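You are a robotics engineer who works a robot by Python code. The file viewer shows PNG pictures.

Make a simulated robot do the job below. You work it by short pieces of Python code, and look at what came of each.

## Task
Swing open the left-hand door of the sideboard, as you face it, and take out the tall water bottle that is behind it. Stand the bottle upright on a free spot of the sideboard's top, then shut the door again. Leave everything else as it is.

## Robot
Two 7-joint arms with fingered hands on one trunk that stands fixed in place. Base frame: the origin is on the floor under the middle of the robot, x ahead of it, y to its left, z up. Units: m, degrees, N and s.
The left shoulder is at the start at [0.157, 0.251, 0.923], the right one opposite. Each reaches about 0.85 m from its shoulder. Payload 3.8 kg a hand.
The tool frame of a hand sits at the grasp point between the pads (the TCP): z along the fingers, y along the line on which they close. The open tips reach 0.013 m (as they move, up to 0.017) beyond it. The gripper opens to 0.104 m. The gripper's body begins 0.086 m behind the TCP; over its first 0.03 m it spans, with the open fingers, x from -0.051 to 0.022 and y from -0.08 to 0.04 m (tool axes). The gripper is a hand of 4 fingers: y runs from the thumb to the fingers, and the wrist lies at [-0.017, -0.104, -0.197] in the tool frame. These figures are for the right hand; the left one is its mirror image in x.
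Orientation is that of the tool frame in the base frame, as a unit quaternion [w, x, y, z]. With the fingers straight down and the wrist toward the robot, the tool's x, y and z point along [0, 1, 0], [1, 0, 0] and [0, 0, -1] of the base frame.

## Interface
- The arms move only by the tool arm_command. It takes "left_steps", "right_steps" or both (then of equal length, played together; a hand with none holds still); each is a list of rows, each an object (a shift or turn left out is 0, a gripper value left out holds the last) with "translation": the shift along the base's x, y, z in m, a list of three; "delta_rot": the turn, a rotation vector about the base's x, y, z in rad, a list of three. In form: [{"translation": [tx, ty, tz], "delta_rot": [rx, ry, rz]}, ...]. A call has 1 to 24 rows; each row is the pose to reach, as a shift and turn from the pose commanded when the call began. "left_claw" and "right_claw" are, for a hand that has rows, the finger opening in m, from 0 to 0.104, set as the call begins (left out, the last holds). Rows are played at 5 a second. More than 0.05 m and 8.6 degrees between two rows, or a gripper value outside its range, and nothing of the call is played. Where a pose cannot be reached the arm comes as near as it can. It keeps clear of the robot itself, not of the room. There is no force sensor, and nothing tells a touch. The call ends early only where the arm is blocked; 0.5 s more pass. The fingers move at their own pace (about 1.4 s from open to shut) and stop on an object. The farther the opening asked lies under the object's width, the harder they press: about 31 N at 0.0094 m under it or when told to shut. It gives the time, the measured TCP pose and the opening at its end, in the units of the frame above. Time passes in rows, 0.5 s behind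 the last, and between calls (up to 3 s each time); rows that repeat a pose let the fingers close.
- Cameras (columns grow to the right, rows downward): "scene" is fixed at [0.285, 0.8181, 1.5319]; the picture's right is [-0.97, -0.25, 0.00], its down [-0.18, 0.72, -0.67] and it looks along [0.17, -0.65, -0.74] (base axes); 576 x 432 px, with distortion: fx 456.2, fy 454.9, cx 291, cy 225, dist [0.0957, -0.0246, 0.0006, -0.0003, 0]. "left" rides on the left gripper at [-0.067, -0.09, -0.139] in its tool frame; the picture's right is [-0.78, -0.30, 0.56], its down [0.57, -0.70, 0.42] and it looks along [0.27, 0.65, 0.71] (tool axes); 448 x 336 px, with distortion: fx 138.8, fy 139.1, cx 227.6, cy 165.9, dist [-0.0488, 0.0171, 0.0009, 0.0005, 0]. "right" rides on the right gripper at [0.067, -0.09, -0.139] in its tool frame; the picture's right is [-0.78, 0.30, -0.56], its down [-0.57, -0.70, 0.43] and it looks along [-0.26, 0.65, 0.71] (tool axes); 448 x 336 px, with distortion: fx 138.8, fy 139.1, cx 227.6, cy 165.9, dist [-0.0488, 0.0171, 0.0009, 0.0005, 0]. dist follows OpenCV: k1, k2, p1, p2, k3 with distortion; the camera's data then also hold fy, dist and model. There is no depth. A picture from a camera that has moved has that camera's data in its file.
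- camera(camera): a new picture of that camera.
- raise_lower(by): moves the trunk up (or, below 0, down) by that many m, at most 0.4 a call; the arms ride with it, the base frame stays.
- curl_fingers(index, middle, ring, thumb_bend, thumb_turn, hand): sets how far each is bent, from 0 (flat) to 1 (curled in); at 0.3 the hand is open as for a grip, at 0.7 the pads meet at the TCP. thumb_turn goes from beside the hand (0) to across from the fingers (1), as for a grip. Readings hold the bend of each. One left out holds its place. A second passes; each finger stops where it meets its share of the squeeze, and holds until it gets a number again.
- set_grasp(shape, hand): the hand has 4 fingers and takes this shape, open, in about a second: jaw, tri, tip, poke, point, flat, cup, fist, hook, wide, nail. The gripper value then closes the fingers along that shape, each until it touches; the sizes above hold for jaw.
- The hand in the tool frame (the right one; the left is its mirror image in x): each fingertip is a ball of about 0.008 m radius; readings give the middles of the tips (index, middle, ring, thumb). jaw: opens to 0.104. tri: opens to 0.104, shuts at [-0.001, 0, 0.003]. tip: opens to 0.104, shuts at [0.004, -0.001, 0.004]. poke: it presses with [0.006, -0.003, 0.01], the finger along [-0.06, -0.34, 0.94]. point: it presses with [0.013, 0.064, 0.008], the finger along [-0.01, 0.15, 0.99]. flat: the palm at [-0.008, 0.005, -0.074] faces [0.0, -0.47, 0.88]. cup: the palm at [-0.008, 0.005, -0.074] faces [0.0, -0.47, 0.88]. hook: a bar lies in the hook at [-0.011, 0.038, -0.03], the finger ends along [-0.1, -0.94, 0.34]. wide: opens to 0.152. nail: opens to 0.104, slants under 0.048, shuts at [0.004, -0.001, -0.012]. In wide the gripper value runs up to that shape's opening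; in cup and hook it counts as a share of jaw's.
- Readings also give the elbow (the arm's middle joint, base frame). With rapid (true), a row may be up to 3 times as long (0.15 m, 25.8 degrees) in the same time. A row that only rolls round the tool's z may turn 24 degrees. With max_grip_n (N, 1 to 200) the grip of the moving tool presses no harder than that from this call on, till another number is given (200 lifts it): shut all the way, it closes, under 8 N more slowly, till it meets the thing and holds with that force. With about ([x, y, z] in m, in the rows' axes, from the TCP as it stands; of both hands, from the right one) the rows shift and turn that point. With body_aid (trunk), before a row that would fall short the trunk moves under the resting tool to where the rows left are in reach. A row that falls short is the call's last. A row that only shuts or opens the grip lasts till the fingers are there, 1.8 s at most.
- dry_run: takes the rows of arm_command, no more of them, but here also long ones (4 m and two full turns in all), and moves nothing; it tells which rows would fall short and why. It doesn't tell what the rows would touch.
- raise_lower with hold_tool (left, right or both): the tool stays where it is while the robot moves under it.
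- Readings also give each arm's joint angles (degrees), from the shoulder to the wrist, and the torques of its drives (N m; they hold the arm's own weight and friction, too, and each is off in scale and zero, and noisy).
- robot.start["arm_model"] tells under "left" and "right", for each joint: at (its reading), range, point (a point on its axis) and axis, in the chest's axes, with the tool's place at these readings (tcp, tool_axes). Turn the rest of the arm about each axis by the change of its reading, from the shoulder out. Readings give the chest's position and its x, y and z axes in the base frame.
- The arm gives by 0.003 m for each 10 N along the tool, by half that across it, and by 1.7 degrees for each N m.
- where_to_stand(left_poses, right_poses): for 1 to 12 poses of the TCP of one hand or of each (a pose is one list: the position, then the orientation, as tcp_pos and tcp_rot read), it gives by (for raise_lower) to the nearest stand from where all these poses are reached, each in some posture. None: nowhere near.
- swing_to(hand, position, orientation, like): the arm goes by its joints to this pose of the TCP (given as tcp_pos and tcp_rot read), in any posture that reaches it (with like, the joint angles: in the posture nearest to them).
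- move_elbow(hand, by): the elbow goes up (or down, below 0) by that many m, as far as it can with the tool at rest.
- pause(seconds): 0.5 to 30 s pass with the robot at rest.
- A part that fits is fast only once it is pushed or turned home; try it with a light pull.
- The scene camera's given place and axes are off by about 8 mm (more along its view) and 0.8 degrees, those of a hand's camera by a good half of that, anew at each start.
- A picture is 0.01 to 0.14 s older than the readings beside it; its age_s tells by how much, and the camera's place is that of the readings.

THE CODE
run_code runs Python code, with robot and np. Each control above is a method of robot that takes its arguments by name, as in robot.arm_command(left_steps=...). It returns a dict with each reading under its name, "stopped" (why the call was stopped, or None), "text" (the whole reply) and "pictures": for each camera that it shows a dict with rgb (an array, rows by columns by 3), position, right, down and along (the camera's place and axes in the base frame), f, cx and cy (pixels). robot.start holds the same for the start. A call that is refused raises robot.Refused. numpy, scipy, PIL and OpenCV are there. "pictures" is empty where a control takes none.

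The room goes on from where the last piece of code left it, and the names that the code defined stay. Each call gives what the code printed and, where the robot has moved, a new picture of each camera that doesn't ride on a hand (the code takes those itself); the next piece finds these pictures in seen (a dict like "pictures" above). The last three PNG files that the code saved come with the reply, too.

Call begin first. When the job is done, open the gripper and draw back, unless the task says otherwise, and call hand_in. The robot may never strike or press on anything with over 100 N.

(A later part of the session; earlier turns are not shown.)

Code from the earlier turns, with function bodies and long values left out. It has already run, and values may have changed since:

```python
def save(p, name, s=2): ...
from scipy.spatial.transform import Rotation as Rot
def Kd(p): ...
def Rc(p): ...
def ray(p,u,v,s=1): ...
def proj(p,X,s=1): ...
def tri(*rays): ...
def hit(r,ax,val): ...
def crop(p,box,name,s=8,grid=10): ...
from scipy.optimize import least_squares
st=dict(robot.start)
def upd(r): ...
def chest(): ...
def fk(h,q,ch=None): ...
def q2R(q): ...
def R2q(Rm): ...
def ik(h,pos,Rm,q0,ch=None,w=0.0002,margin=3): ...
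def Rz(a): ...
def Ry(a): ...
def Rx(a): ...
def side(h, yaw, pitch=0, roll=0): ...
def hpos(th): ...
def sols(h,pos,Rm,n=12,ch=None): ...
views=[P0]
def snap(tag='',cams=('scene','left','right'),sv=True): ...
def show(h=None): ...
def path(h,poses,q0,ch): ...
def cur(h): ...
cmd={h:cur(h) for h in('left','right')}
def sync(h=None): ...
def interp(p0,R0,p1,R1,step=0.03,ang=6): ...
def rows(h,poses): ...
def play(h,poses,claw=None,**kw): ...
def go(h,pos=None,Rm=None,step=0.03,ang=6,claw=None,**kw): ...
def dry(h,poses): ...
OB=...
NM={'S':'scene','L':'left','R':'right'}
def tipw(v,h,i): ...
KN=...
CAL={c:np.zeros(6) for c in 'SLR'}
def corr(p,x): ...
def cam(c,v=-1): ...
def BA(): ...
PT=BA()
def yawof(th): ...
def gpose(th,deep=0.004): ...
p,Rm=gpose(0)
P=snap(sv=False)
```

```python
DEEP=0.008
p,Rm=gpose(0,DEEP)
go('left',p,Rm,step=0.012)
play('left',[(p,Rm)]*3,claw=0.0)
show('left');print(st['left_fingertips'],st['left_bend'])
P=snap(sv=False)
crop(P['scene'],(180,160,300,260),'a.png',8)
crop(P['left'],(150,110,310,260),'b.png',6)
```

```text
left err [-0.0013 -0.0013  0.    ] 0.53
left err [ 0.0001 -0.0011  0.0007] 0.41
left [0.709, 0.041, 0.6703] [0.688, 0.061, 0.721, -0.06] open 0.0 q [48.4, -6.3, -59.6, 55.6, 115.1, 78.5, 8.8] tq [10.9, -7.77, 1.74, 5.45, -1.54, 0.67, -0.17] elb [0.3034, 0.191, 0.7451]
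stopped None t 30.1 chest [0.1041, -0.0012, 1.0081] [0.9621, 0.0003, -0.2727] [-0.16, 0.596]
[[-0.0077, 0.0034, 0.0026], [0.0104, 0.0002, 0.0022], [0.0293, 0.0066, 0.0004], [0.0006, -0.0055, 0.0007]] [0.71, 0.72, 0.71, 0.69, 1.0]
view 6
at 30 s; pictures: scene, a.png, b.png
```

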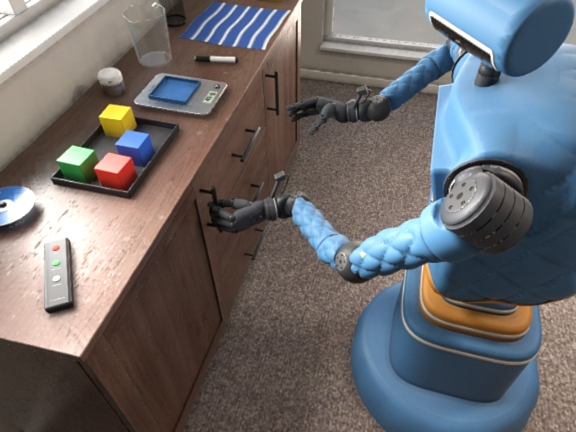

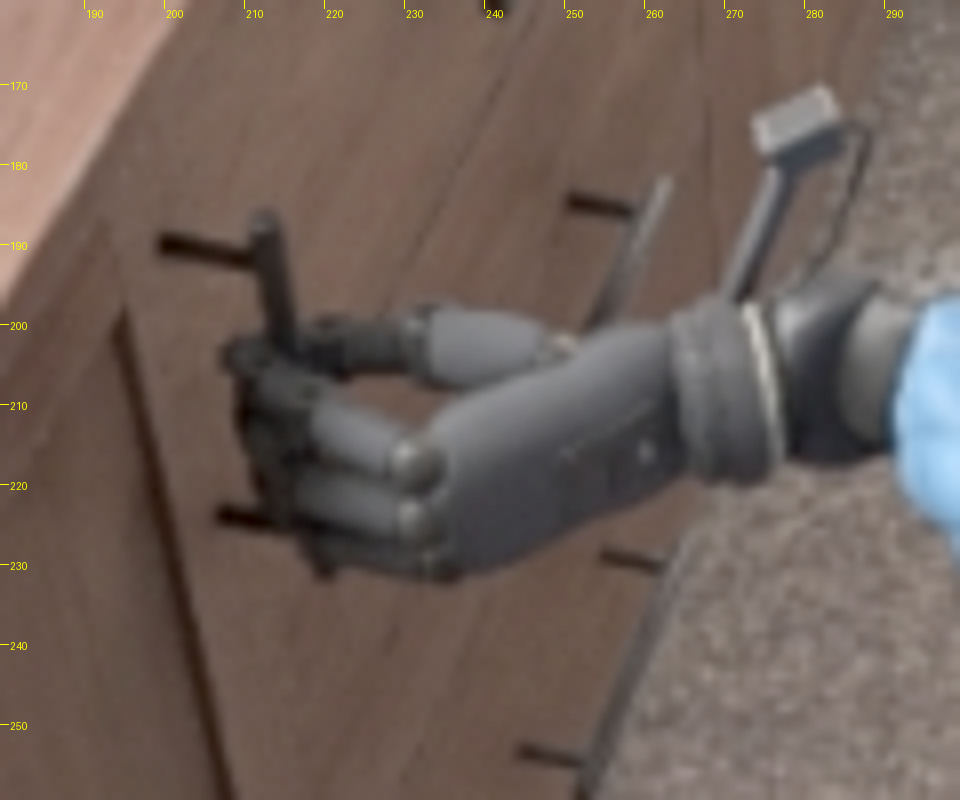

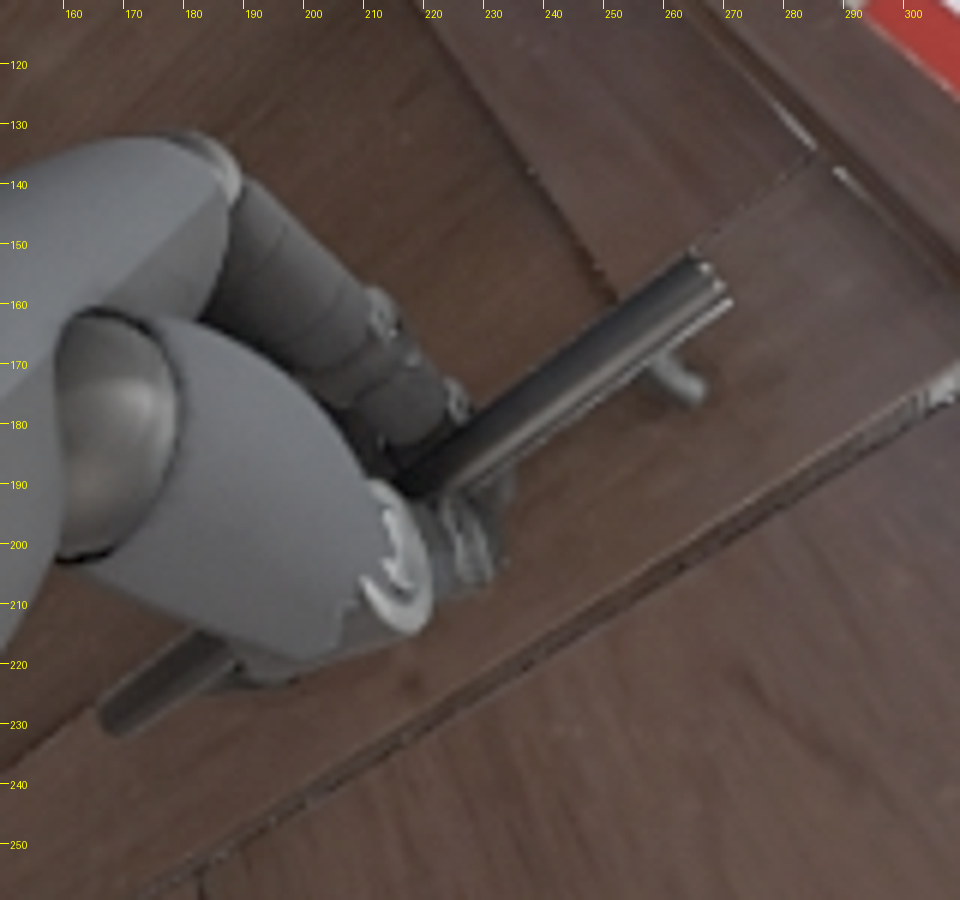

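```python
DEEP=0.011
play('left',[gpose(t,DEEP) for t in [0.7,1.5,2.5,3.5,5,6.5,8,9.5,11,12.5,14,15.5,17,18.5,19.5,20]])
show('left');print(st['left_fingertips'],st['left_bend'])
P=snap()
```

```text
left err [-0.001  -0.0023  0.0021] 0.51
left [0.5451, 0.0804, 0.6715] [0.676, 0.143, 0.709, -0.14] open 0.0 q [33.2, 21.3, -74.4, 102.0, 114.6, 86.5, 2.2] tq [5.39, 1.68, 3.13, 4.61, -0.76, 0.77, -0.22] elb [0.2219, 0.3423, 0.7118]
stopped None t 33.7 chest [0.1033, -0.0006, 1.0083] [0.9624, 0.0003, -0.2715] [-0.16, 0.596]
[[-0.0077, 0.0034, 0.0026], [0.0104, -0.0015, 0.0012], [0.03, 0.0044, -0.0016], [0.0, -0.0064, 0.0015]] [0.71, 0.72, 0.71, 0.69, 1.0]
view 7
at 34 s; pictures: scene, scene.png, left.png, right.png
```

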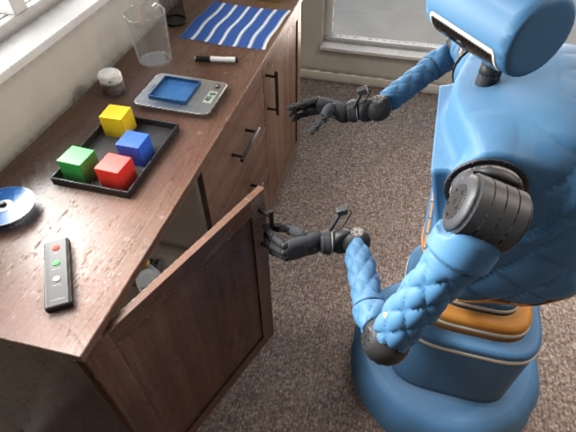

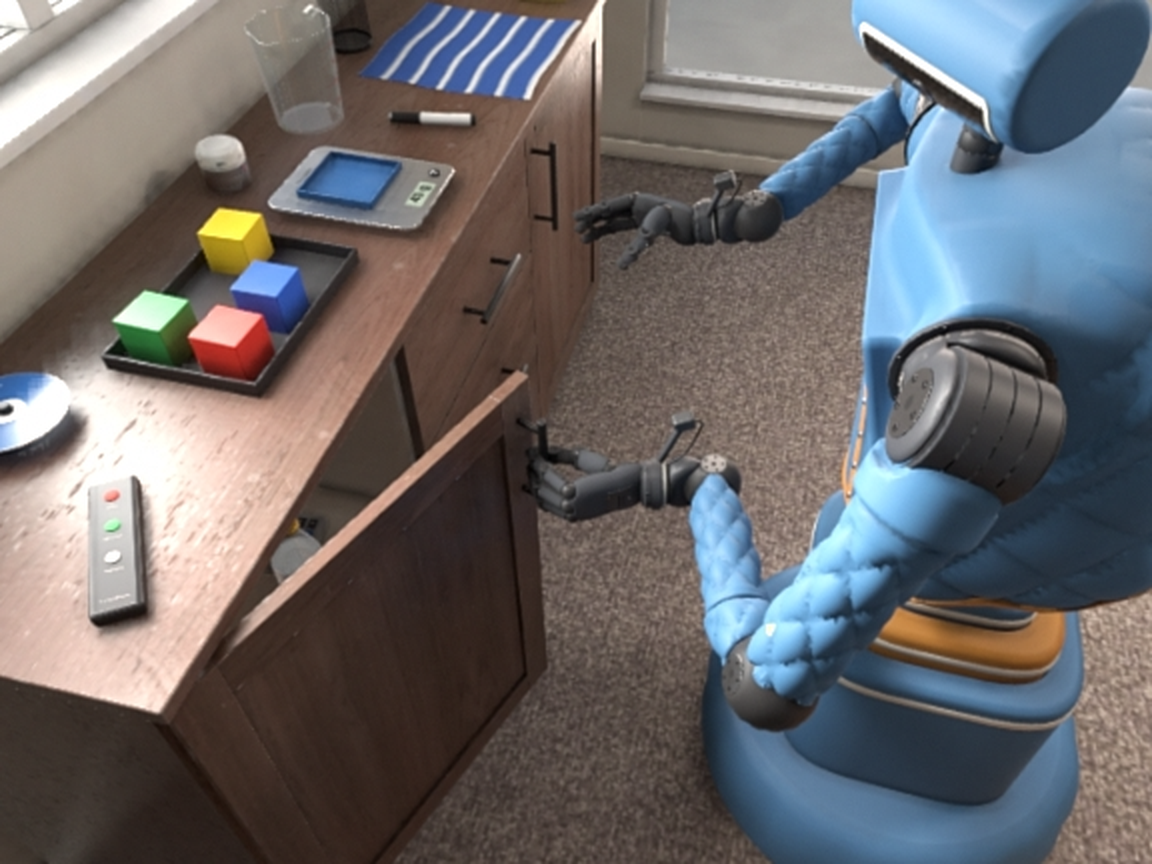

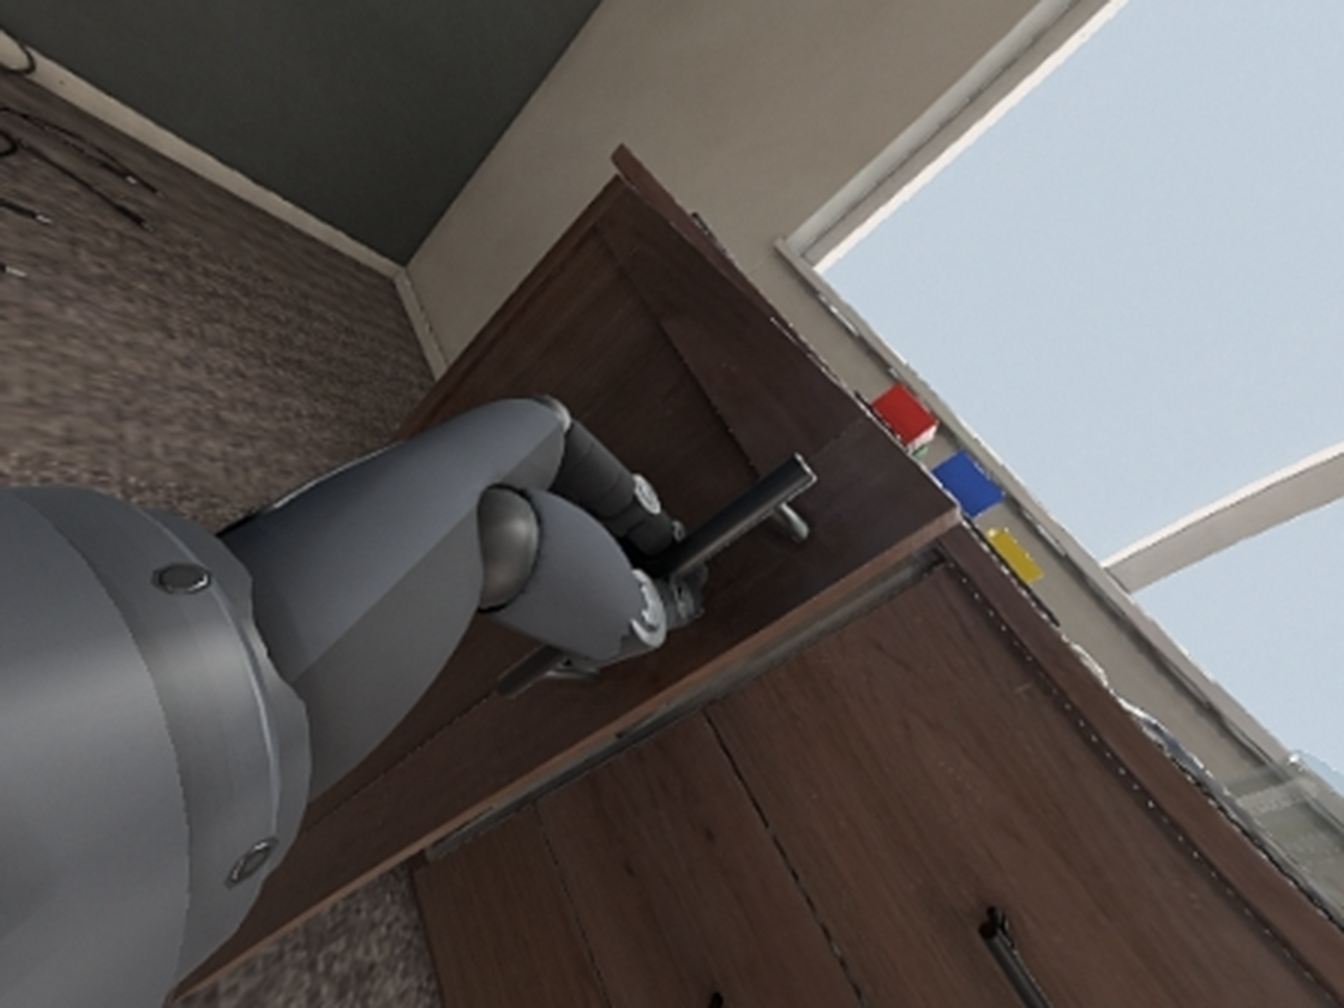

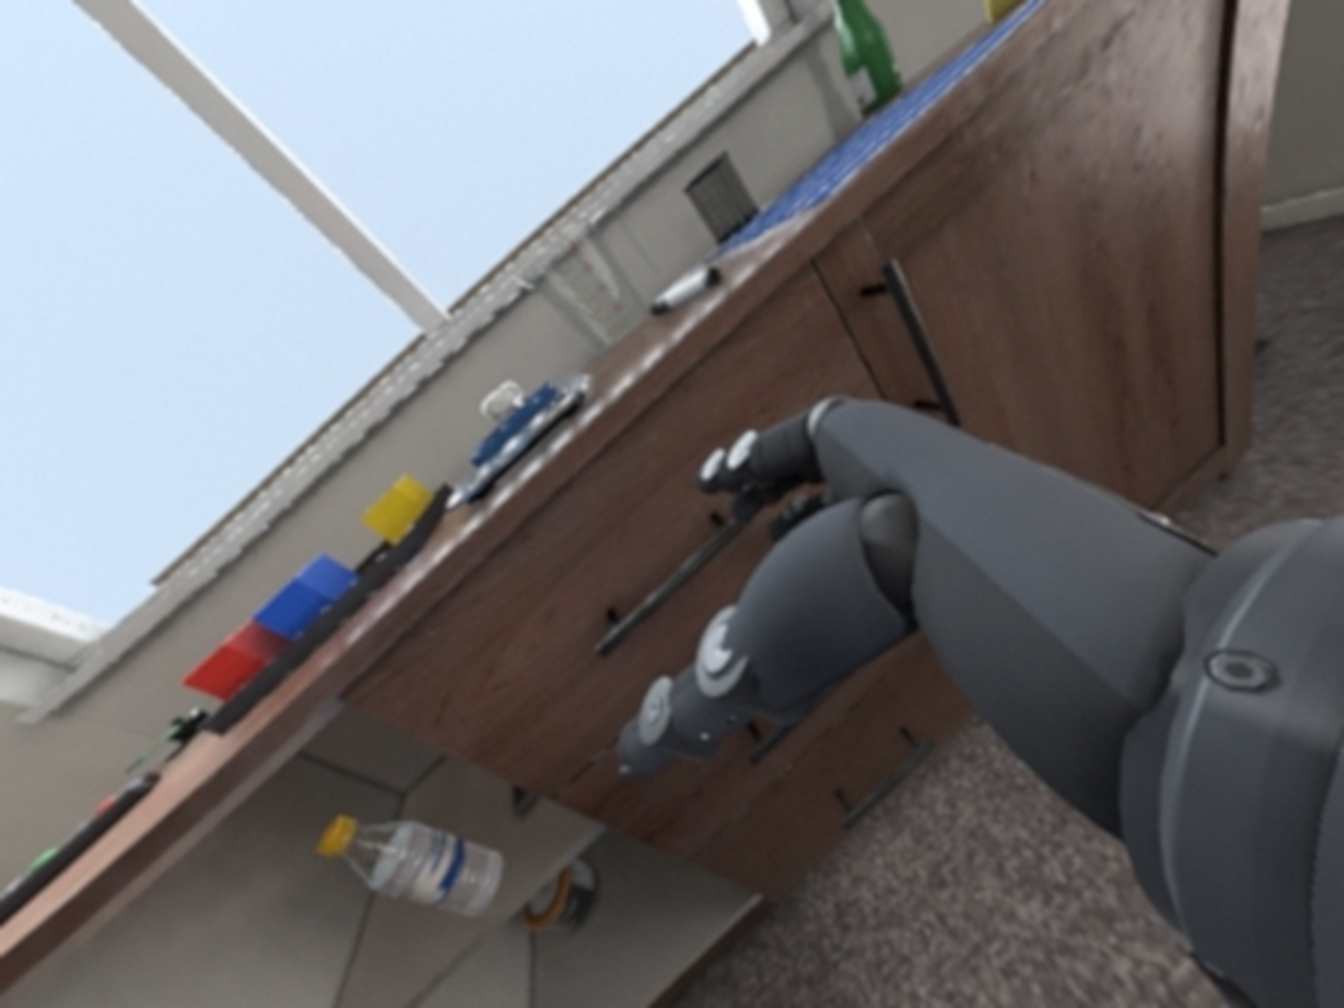

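```python
S=cam('S')
print([hit(ray(S,*u,2),2,0.77) for u in[(527,376),(222,656),(517,370)]])
play('left',[gpose(t,DEEP) for t in list(np.arange(21,44,1.5))+[44.5,45]])
show('left');print(st['left_fingertips'],st['left_bend'])
P=snap()
```

```text
[array([0.5641, 0.0425, 0.77  ]), array([0.7217, 0.4761, 0.77  ]), array([0.579 , 0.0353, 0.77  ])]
left err [-0.0029 -0.002  -0.0005] 0.26
left [0.3724, 0.2068, 0.6689] [0.648, 0.247, 0.681, -0.237] open 0.0 q [18.2, 59.0, -86.8, 124.3, 94.9, 82.6, 22.8] tq [1.95, 11.38, 1.36, 4.32, -0.67, 0.68, -0.22] elb [0.1311, 0.513, 0.8152]
stopped None t 37.7 chest [0.1035, 0.0001, 1.0094] [0.9627, 0.0001, -0.2706] [-0.16, 0.596]
[[-0.0064, 0.0027, 0.004], [0.0101, -0.0015, 0.0021], [0.0297, 0.0019, -0.0002], [0.0005, -0.0058, 0.0015]] [0.71, 0.73, 0.72, 0.69, 1.0]
view 8
at 38 s; pictures: scene, scene.png, left.png, right.png
```

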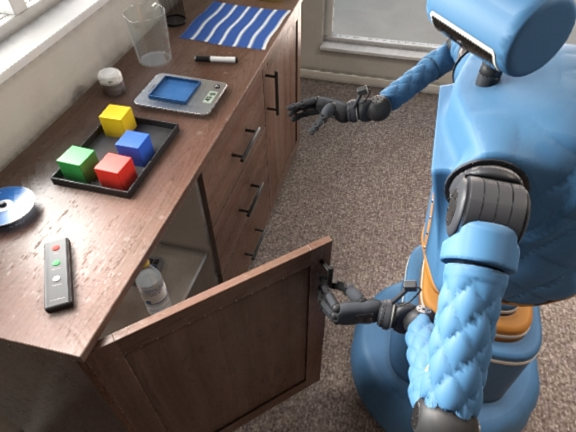

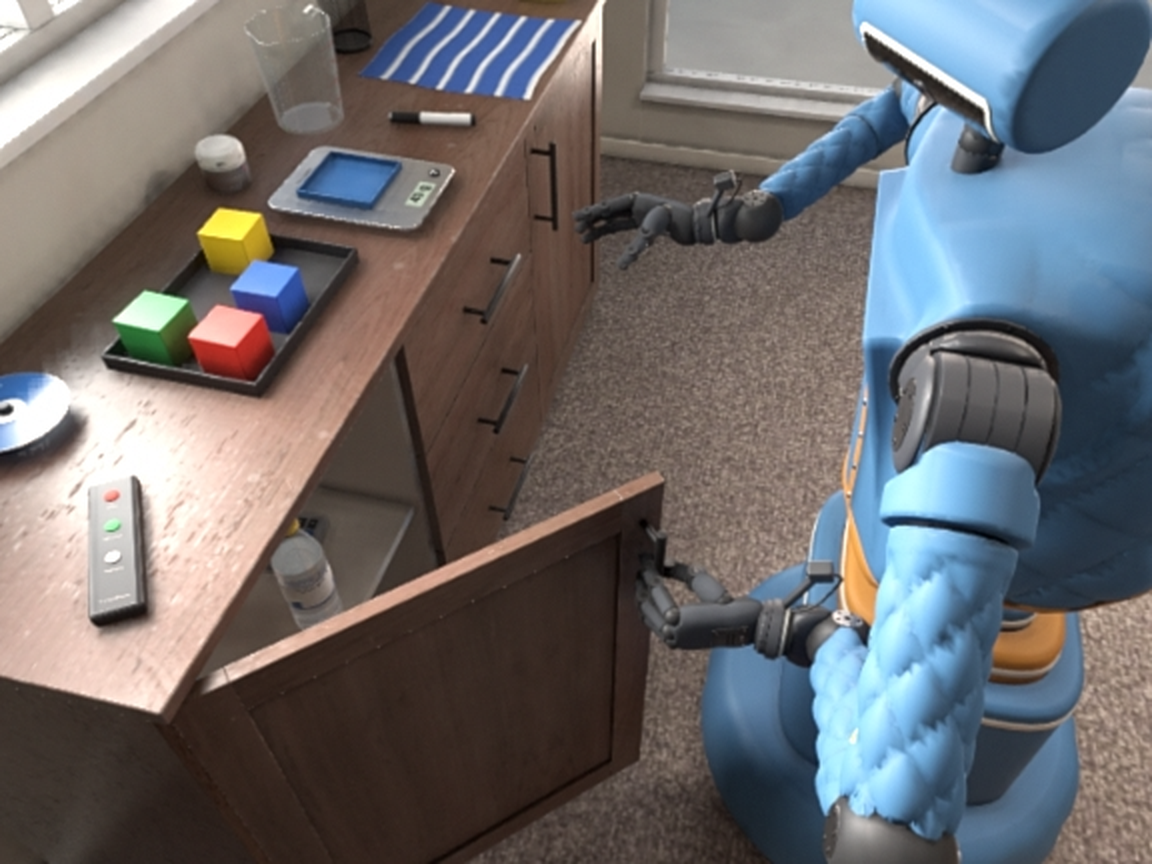

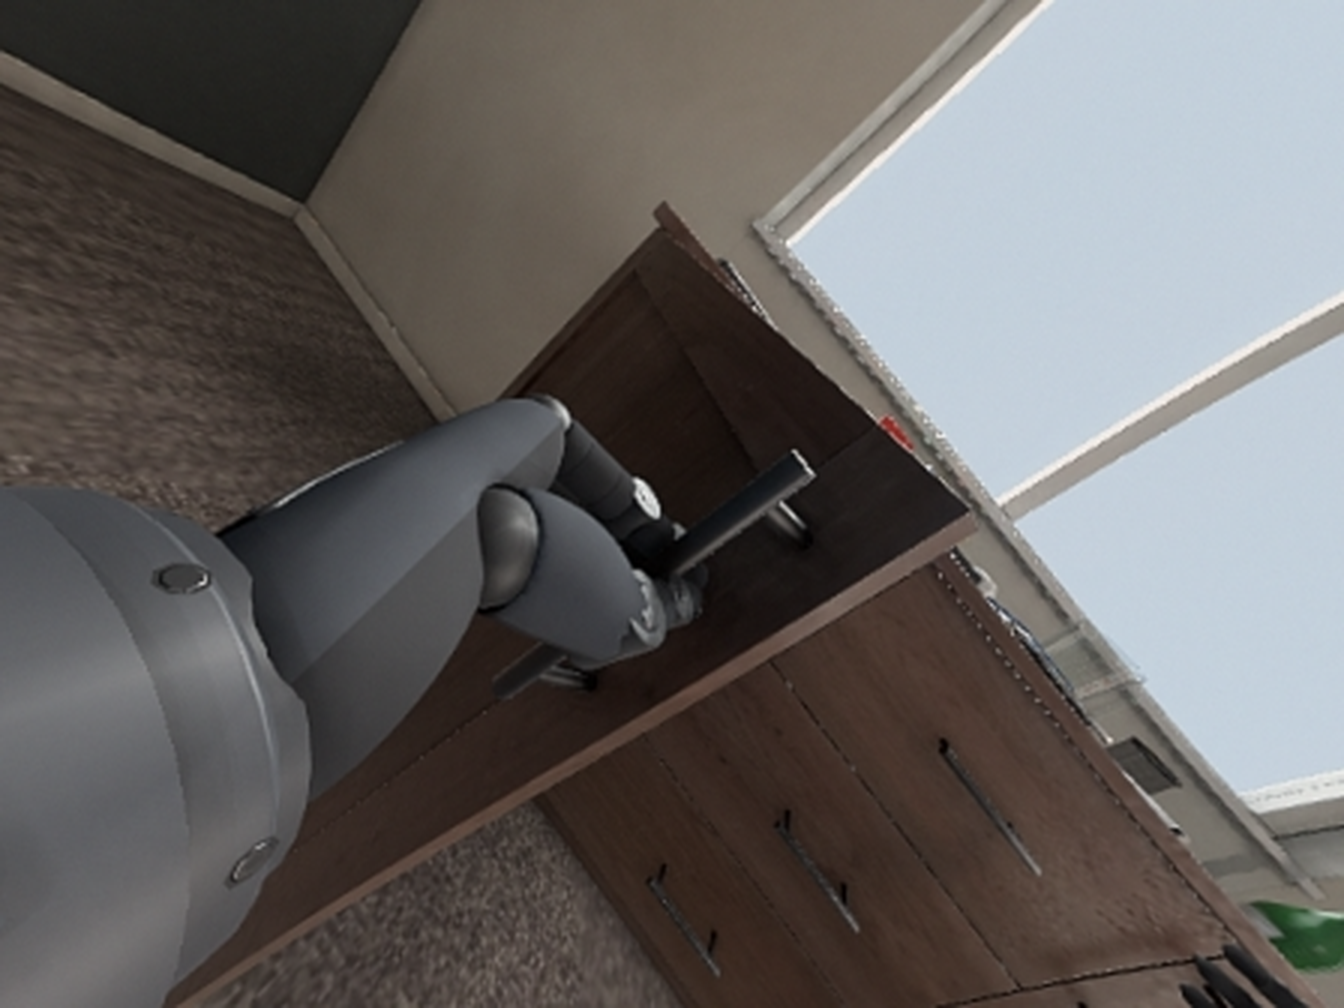

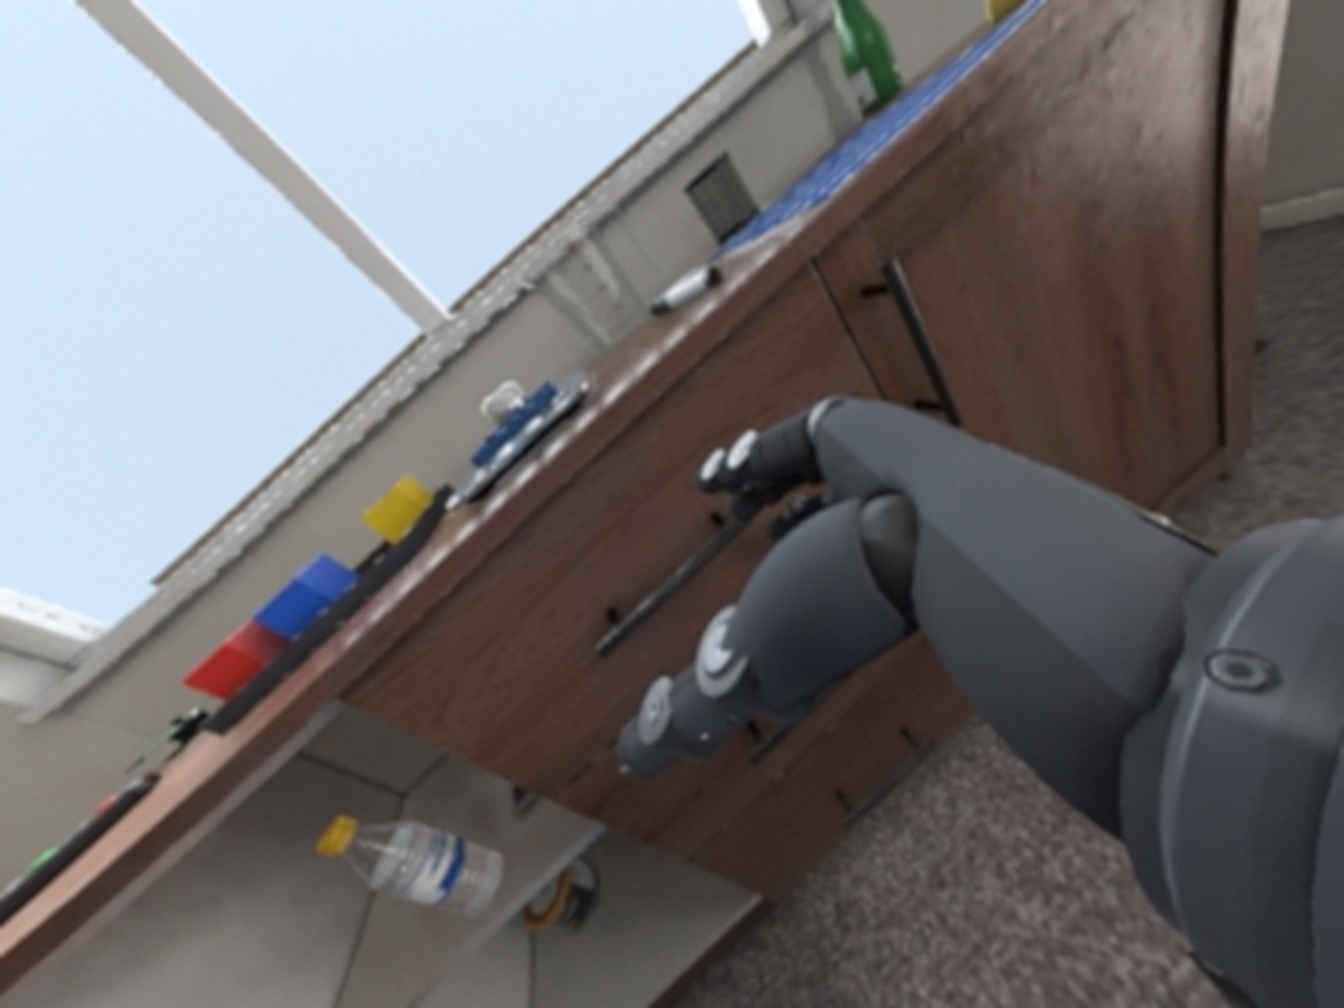

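```python
play('left',[gpose(t,DEEP) for t in list(np.arange(46,64,1.5))+[64.5,65]])
show('left');print(st['left_fingertips'],st['left_bend'])
e=cur('left')[0]-cmd['left'][0]
if np.linalg.norm(e)<0.006:
    play('left',[gpose(t,DEEP) for t in list(np.arange(66,79,1.5))+[79.3,80]])
    show('left');print(st['left_fingertips'],st['left_bend'])
P=snap()
print('cap',tri(ray(cam('S'),290,525,2),ray(cam('R'),337,836,3)))
print('label',tri(ray(cam('S'),313,592,2),ray(cam('R'),447,872,3)))
print('shelf',hit(ray(cam('S'),413,509,2),1,0.022))
```

```text
left err [-0.0037 -0.0009  0.0009] 0.48
left [0.2839, 0.3536, 0.6703] [0.616, 0.322, 0.648, -0.311] open 0.0 q [10.7, 83.1, -92.0, 112.2, 74.0, 86.1, 58.6] tq [1.48, 19.47, 2.13, 1.97, 0.49, 1.67, -0.1] elb [0.1127, 0.5661, 0.9346]
stopped None t 40.8 chest [0.103, 0.0004, 1.0095] [0.9628, 0.0, -0.2702] [-0.16, 0.596]
[[-0.0065, 0.0015, 0.0044], [0.0101, -0.0015, 0.0021], [0.0289, 0.0001, -0.0018], [0.0008, -0.0056, 0.002]] [0.71, 0.73, 0.73, 0.7, 1.0]
left err [-0.0066  0.0001  0.0004] 0.7
left [0.2511, 0.4787, 0.6698] [0.585, 0.376, 0.618, -0.365] open 0.0 q [8.8, 86.8, -91.9, 85.4, 63.9, 96.0, 86.3] tq [1.92, 21.55, 2.63, -0.38, 1.47, 1.27, -0.07] elb [0.1152, 0.571, 0.958]
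stopped None t 43.5 chest [0.1029, -0.0004, 1.0099] [0.9629, 0.0, -0.2699] [-0.16, 0.596]
[[-0.0065, 0.0015, 0.0044], [0.0101, -0.0015, 0.0021], [0.0289, 0.0001, -0.0018], [-0.0003, -0.0063, 0.0015]] [0.71, 0.73, 0.73, 0.7, 1.0]
view 9
cap (array([0.8135, 0.2367, 0.6414]), [0.0043, 0.0043])
label (array([0.8151, 0.2395, 0.4972]), [0.0031, 0.0031])
shelf [0.7709 0.022  0.4212]
at 43 s; pictures: scene, scene.png, left.png, right.png
```

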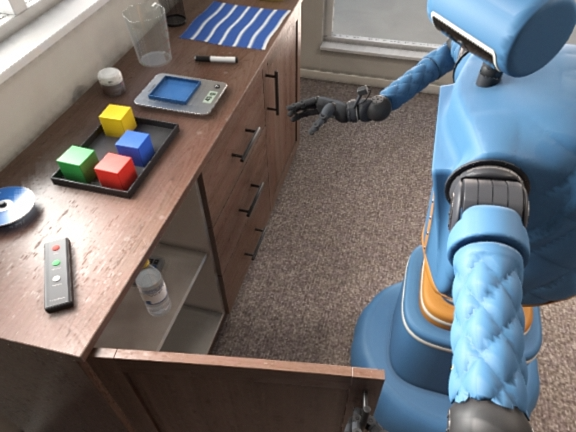

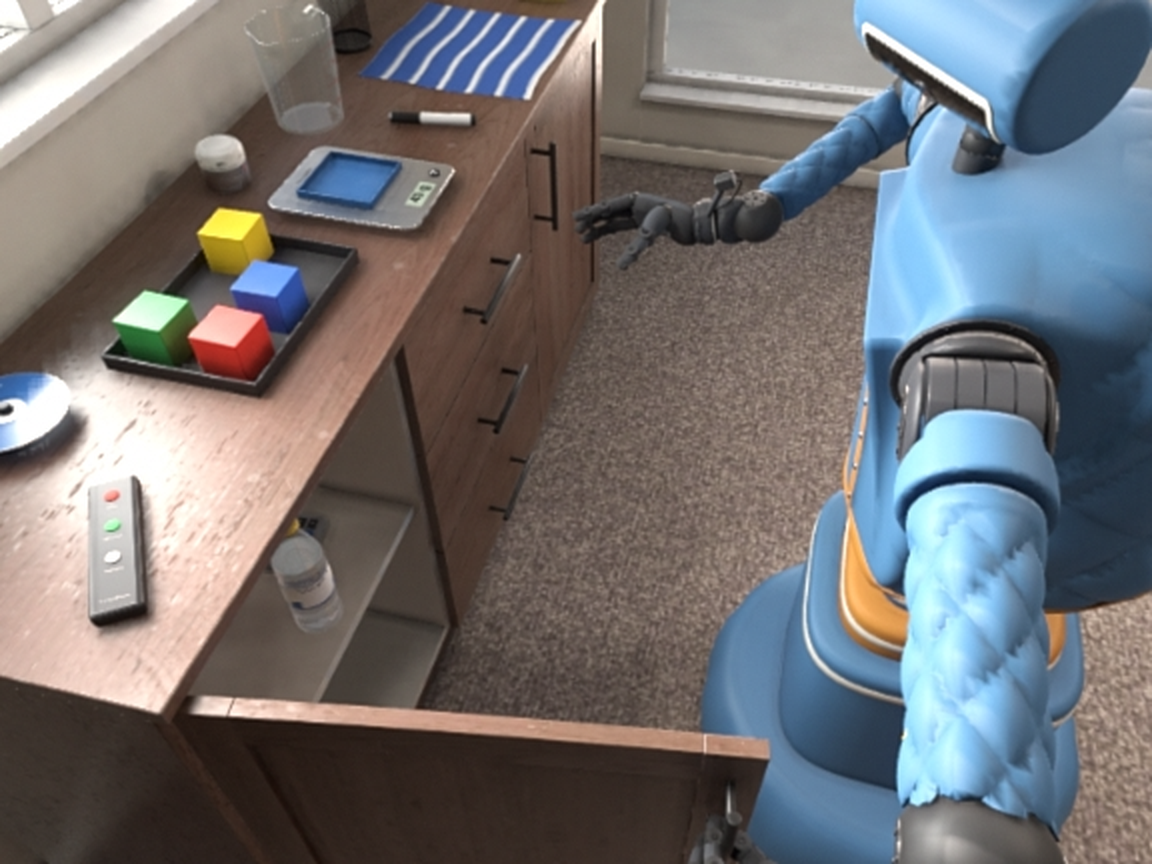

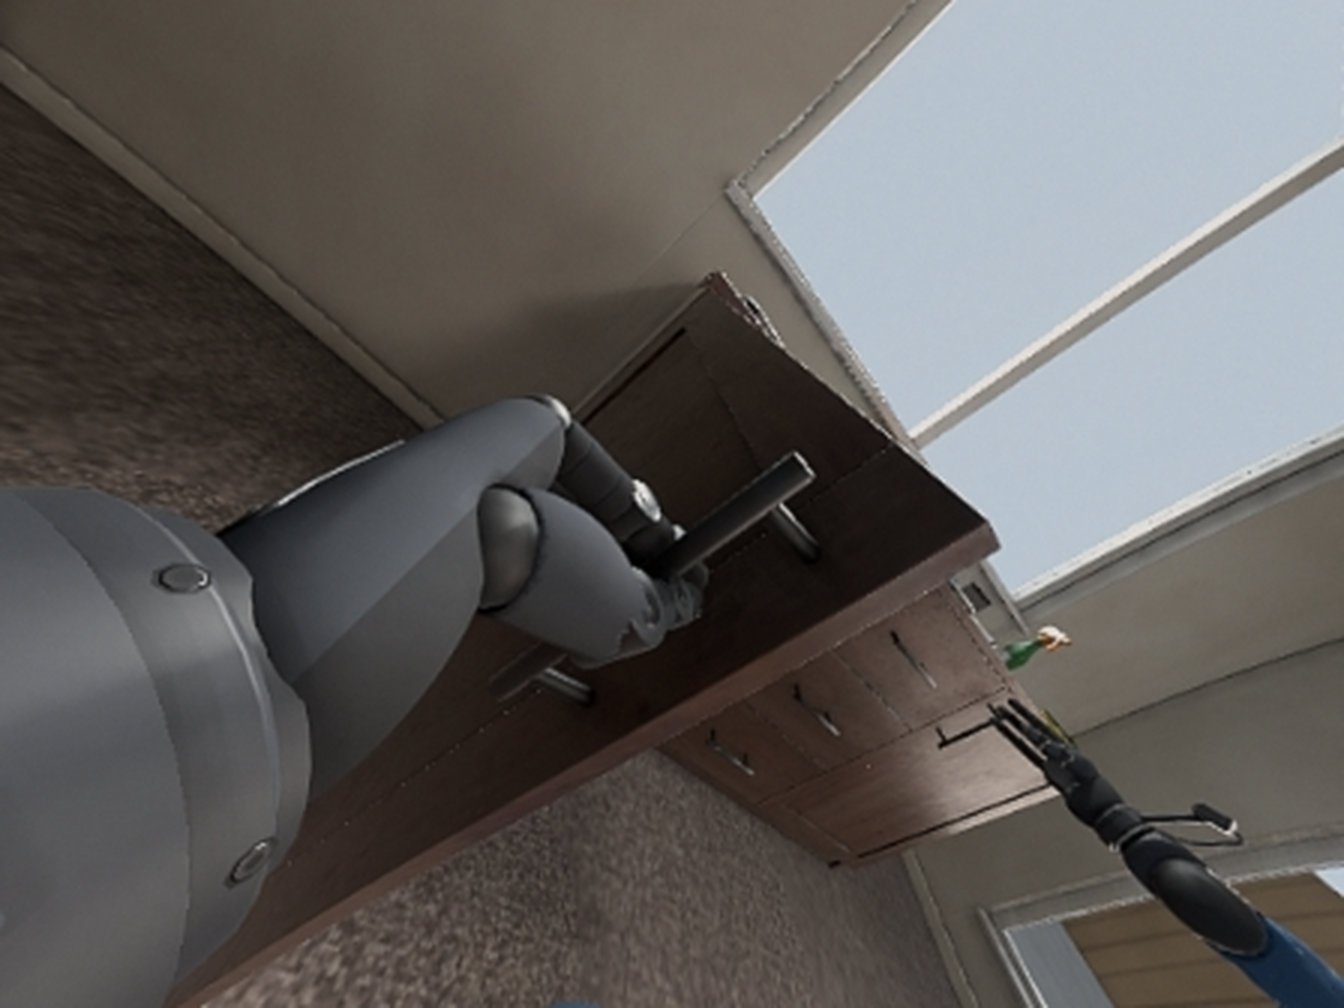

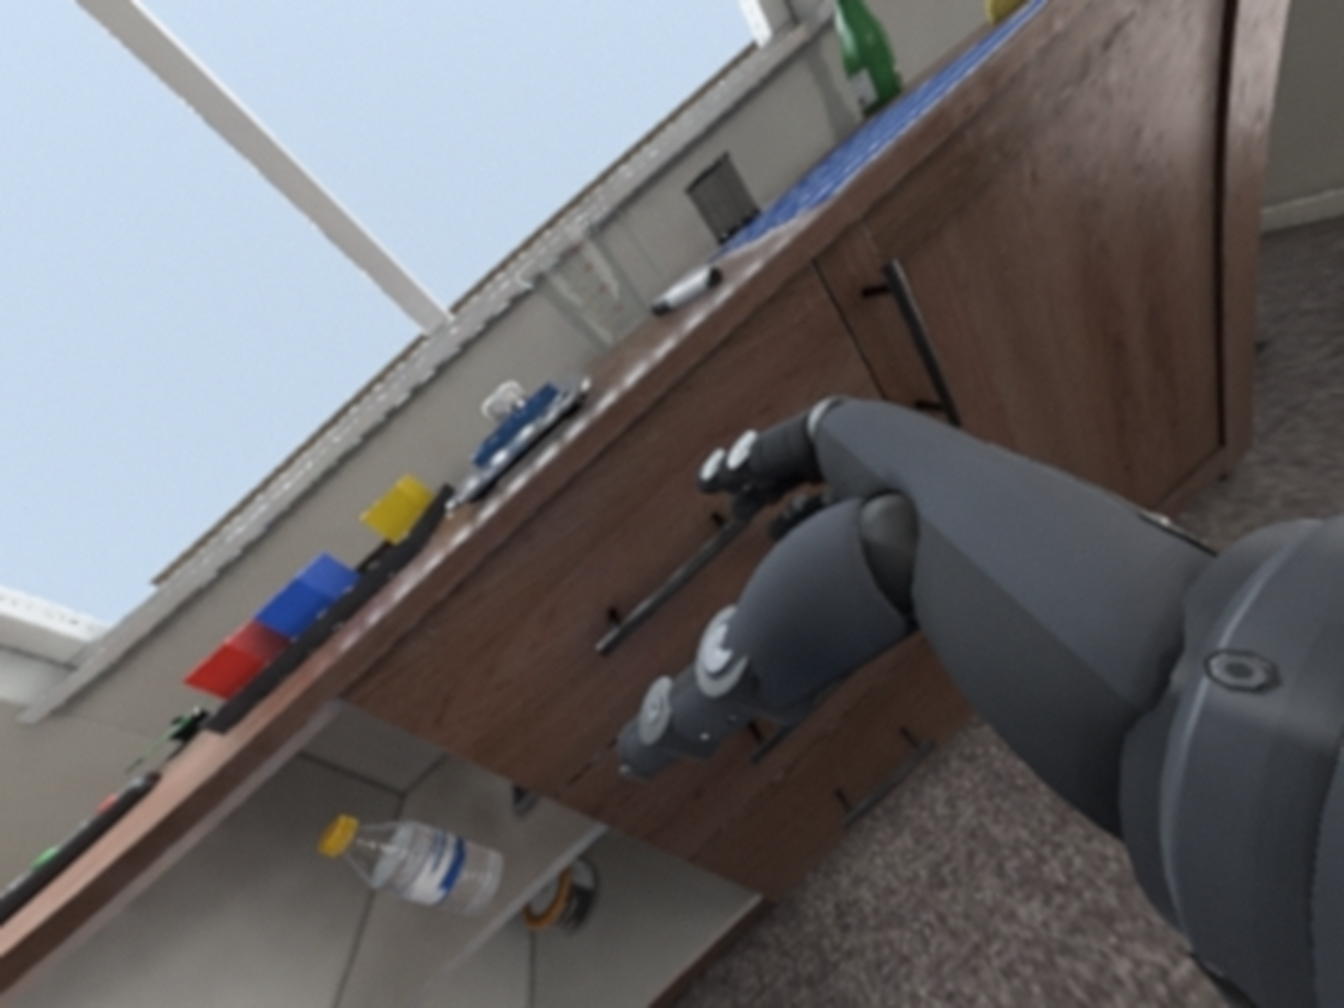

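```python
H=np.array([0.738,0.537,0])
def yawof(th): return -10-60*th/90 if th<=75 else -60
pp=[gpose(t,DEEP) for t in [80,80,80]]
go('left',*gpose(80,DEEP),step=0.003,ang=1.5);show('left')
play('left',[gpose(t,DEEP) for t in [81,82,83,84,85,86]]);show('left')
if np.linalg.norm(cur('left')[0]-cmd['left'][0])<0.004:
    play('left',[gpose(t,DEEP) for t in [86.7,87.4,88.1,88.8,89.4,90]]);show('left')
P=snap(cams=('scene','left'))
```

```text
left err [-0.0005  0.0006  0.0004] 0.51
left [0.2506, 0.4788, 0.6698] [0.598, 0.36, 0.627, -0.347] open 0.0 q [7.7, 86.7, -92.3, 87.3, 67.0, 97.0, 84.0] tq [-1.76, 20.46, -1.86, 0.03, -0.89, 1.52, -0.22] elb [0.1125, 0.5707, 0.9563]
stopped None t 44.5 chest [0.1041, 0.0008, 1.008] [0.9625, -0.0004, -0.2712] [-0.16, 0.596]
left err [-0.0004  0.0003 -0.0001] 0.55
left [0.2482, 0.5303, 0.6693] [0.598, 0.36, 0.626, -0.347] open 0.0 q [6.9, 84.8, -91.9, 75.0, 68.5, 101.4, 93.7] tq [-2.62, 22.1, -2.02, -0.83, -0.48, 1.61, -0.24] elb [0.11, 0.5671, 0.949]
stopped None t 46.1 chest [0.1041, 0.0009, 1.0079] [0.9625, -0.0002, -0.2713] [-0.16, 0.596]
left err [0.0012 0.0007 0.0012] 0.55
left [0.2512, 0.5652, 0.6706] [0.598, 0.36, 0.626, -0.347] open 0.0 q [6.6, 82.5, -91.3, 65.3, 70.0, 103.9, 100.9] tq [-3.2, 22.92, -2.32, -1.97, -0.4, 1.61, -0.23] elb [0.1087, 0.5658, 0.9326]
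stopped None t 47.7 chest [0.1042, 0.0009, 1.0079] [0.9625, -0.0002, -0.2714] [-0.16, 0.596]
view 10
at 48 s; pictures: scene, scene.png, left.png
```

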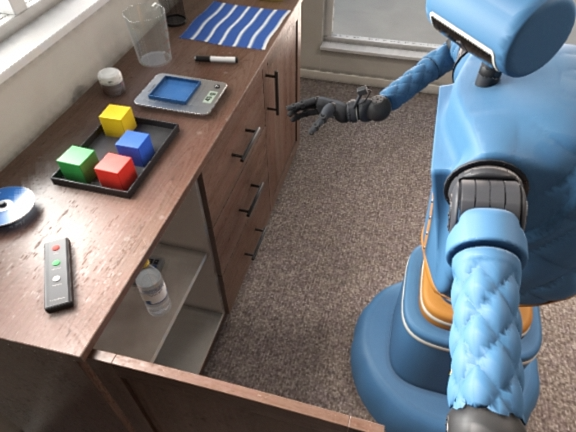

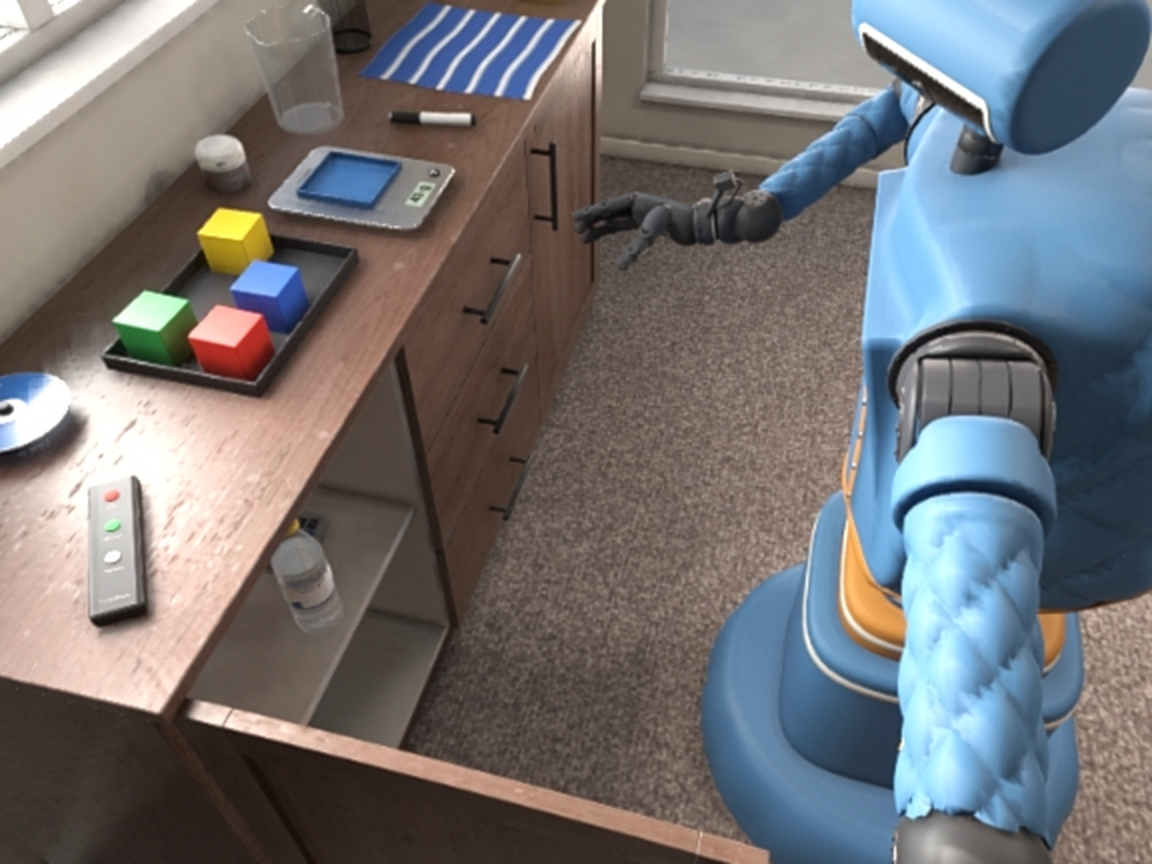

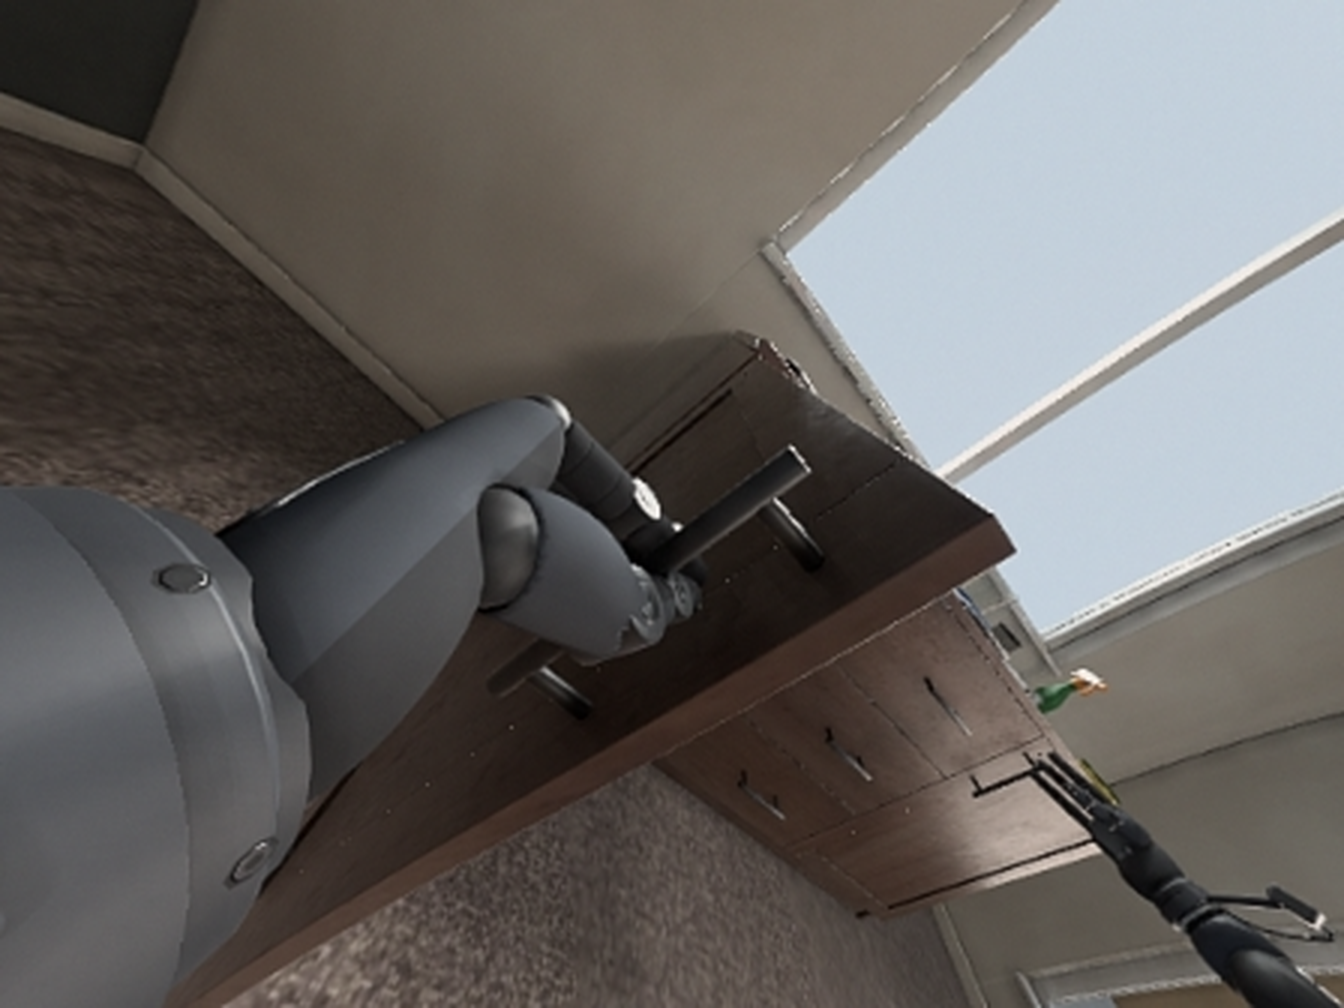

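```python
p,Rm=gpose(90,DEEP)
dry('left',[(p-Rm[:,2]*d,Rm) for d in(0.02,0.04,0.06)])
play('left',[(p,Rm)]*2,claw=0.03)
go('left',p-Rm[:,2]*0.055,Rm,step=0.008);show('left')
upd(robot.pause(seconds=1.5))
P=snap(cams=('scene','left'))
```

```text
every row is in reach
left fingertips at the last pose, as now bent (base frame): [[0.224, 0.613, 0.68], [0.219, 0.613, 0.662], [0.217, 0.618, 0.644], [0.215, 0.612, 0.673]]
left err [-0.0019 -0.0018  0.0005] 0.53
left err [-0.0005 -0.0011  0.0013] 0.53
left [0.222, 0.611, 0.6736] [0.598, 0.359, 0.627, -0.346] open 0.0315 q [6.8, 76.1, -99.2, 46.8, 78.3, 112.8, 111.4] tq [-1.63, 24.28, -0.5, -2.82, 0.54, 1.4, -0.12] elb [0.0974, 0.556, 0.904]
stopped None t 52.0 chest [0.1025, 0.0011, 1.0096] [0.9629, -0.0002, -0.2697] [-0.16, 0.596]
view 11
at 53 s; pictures: scene, scene.png, left.png
```

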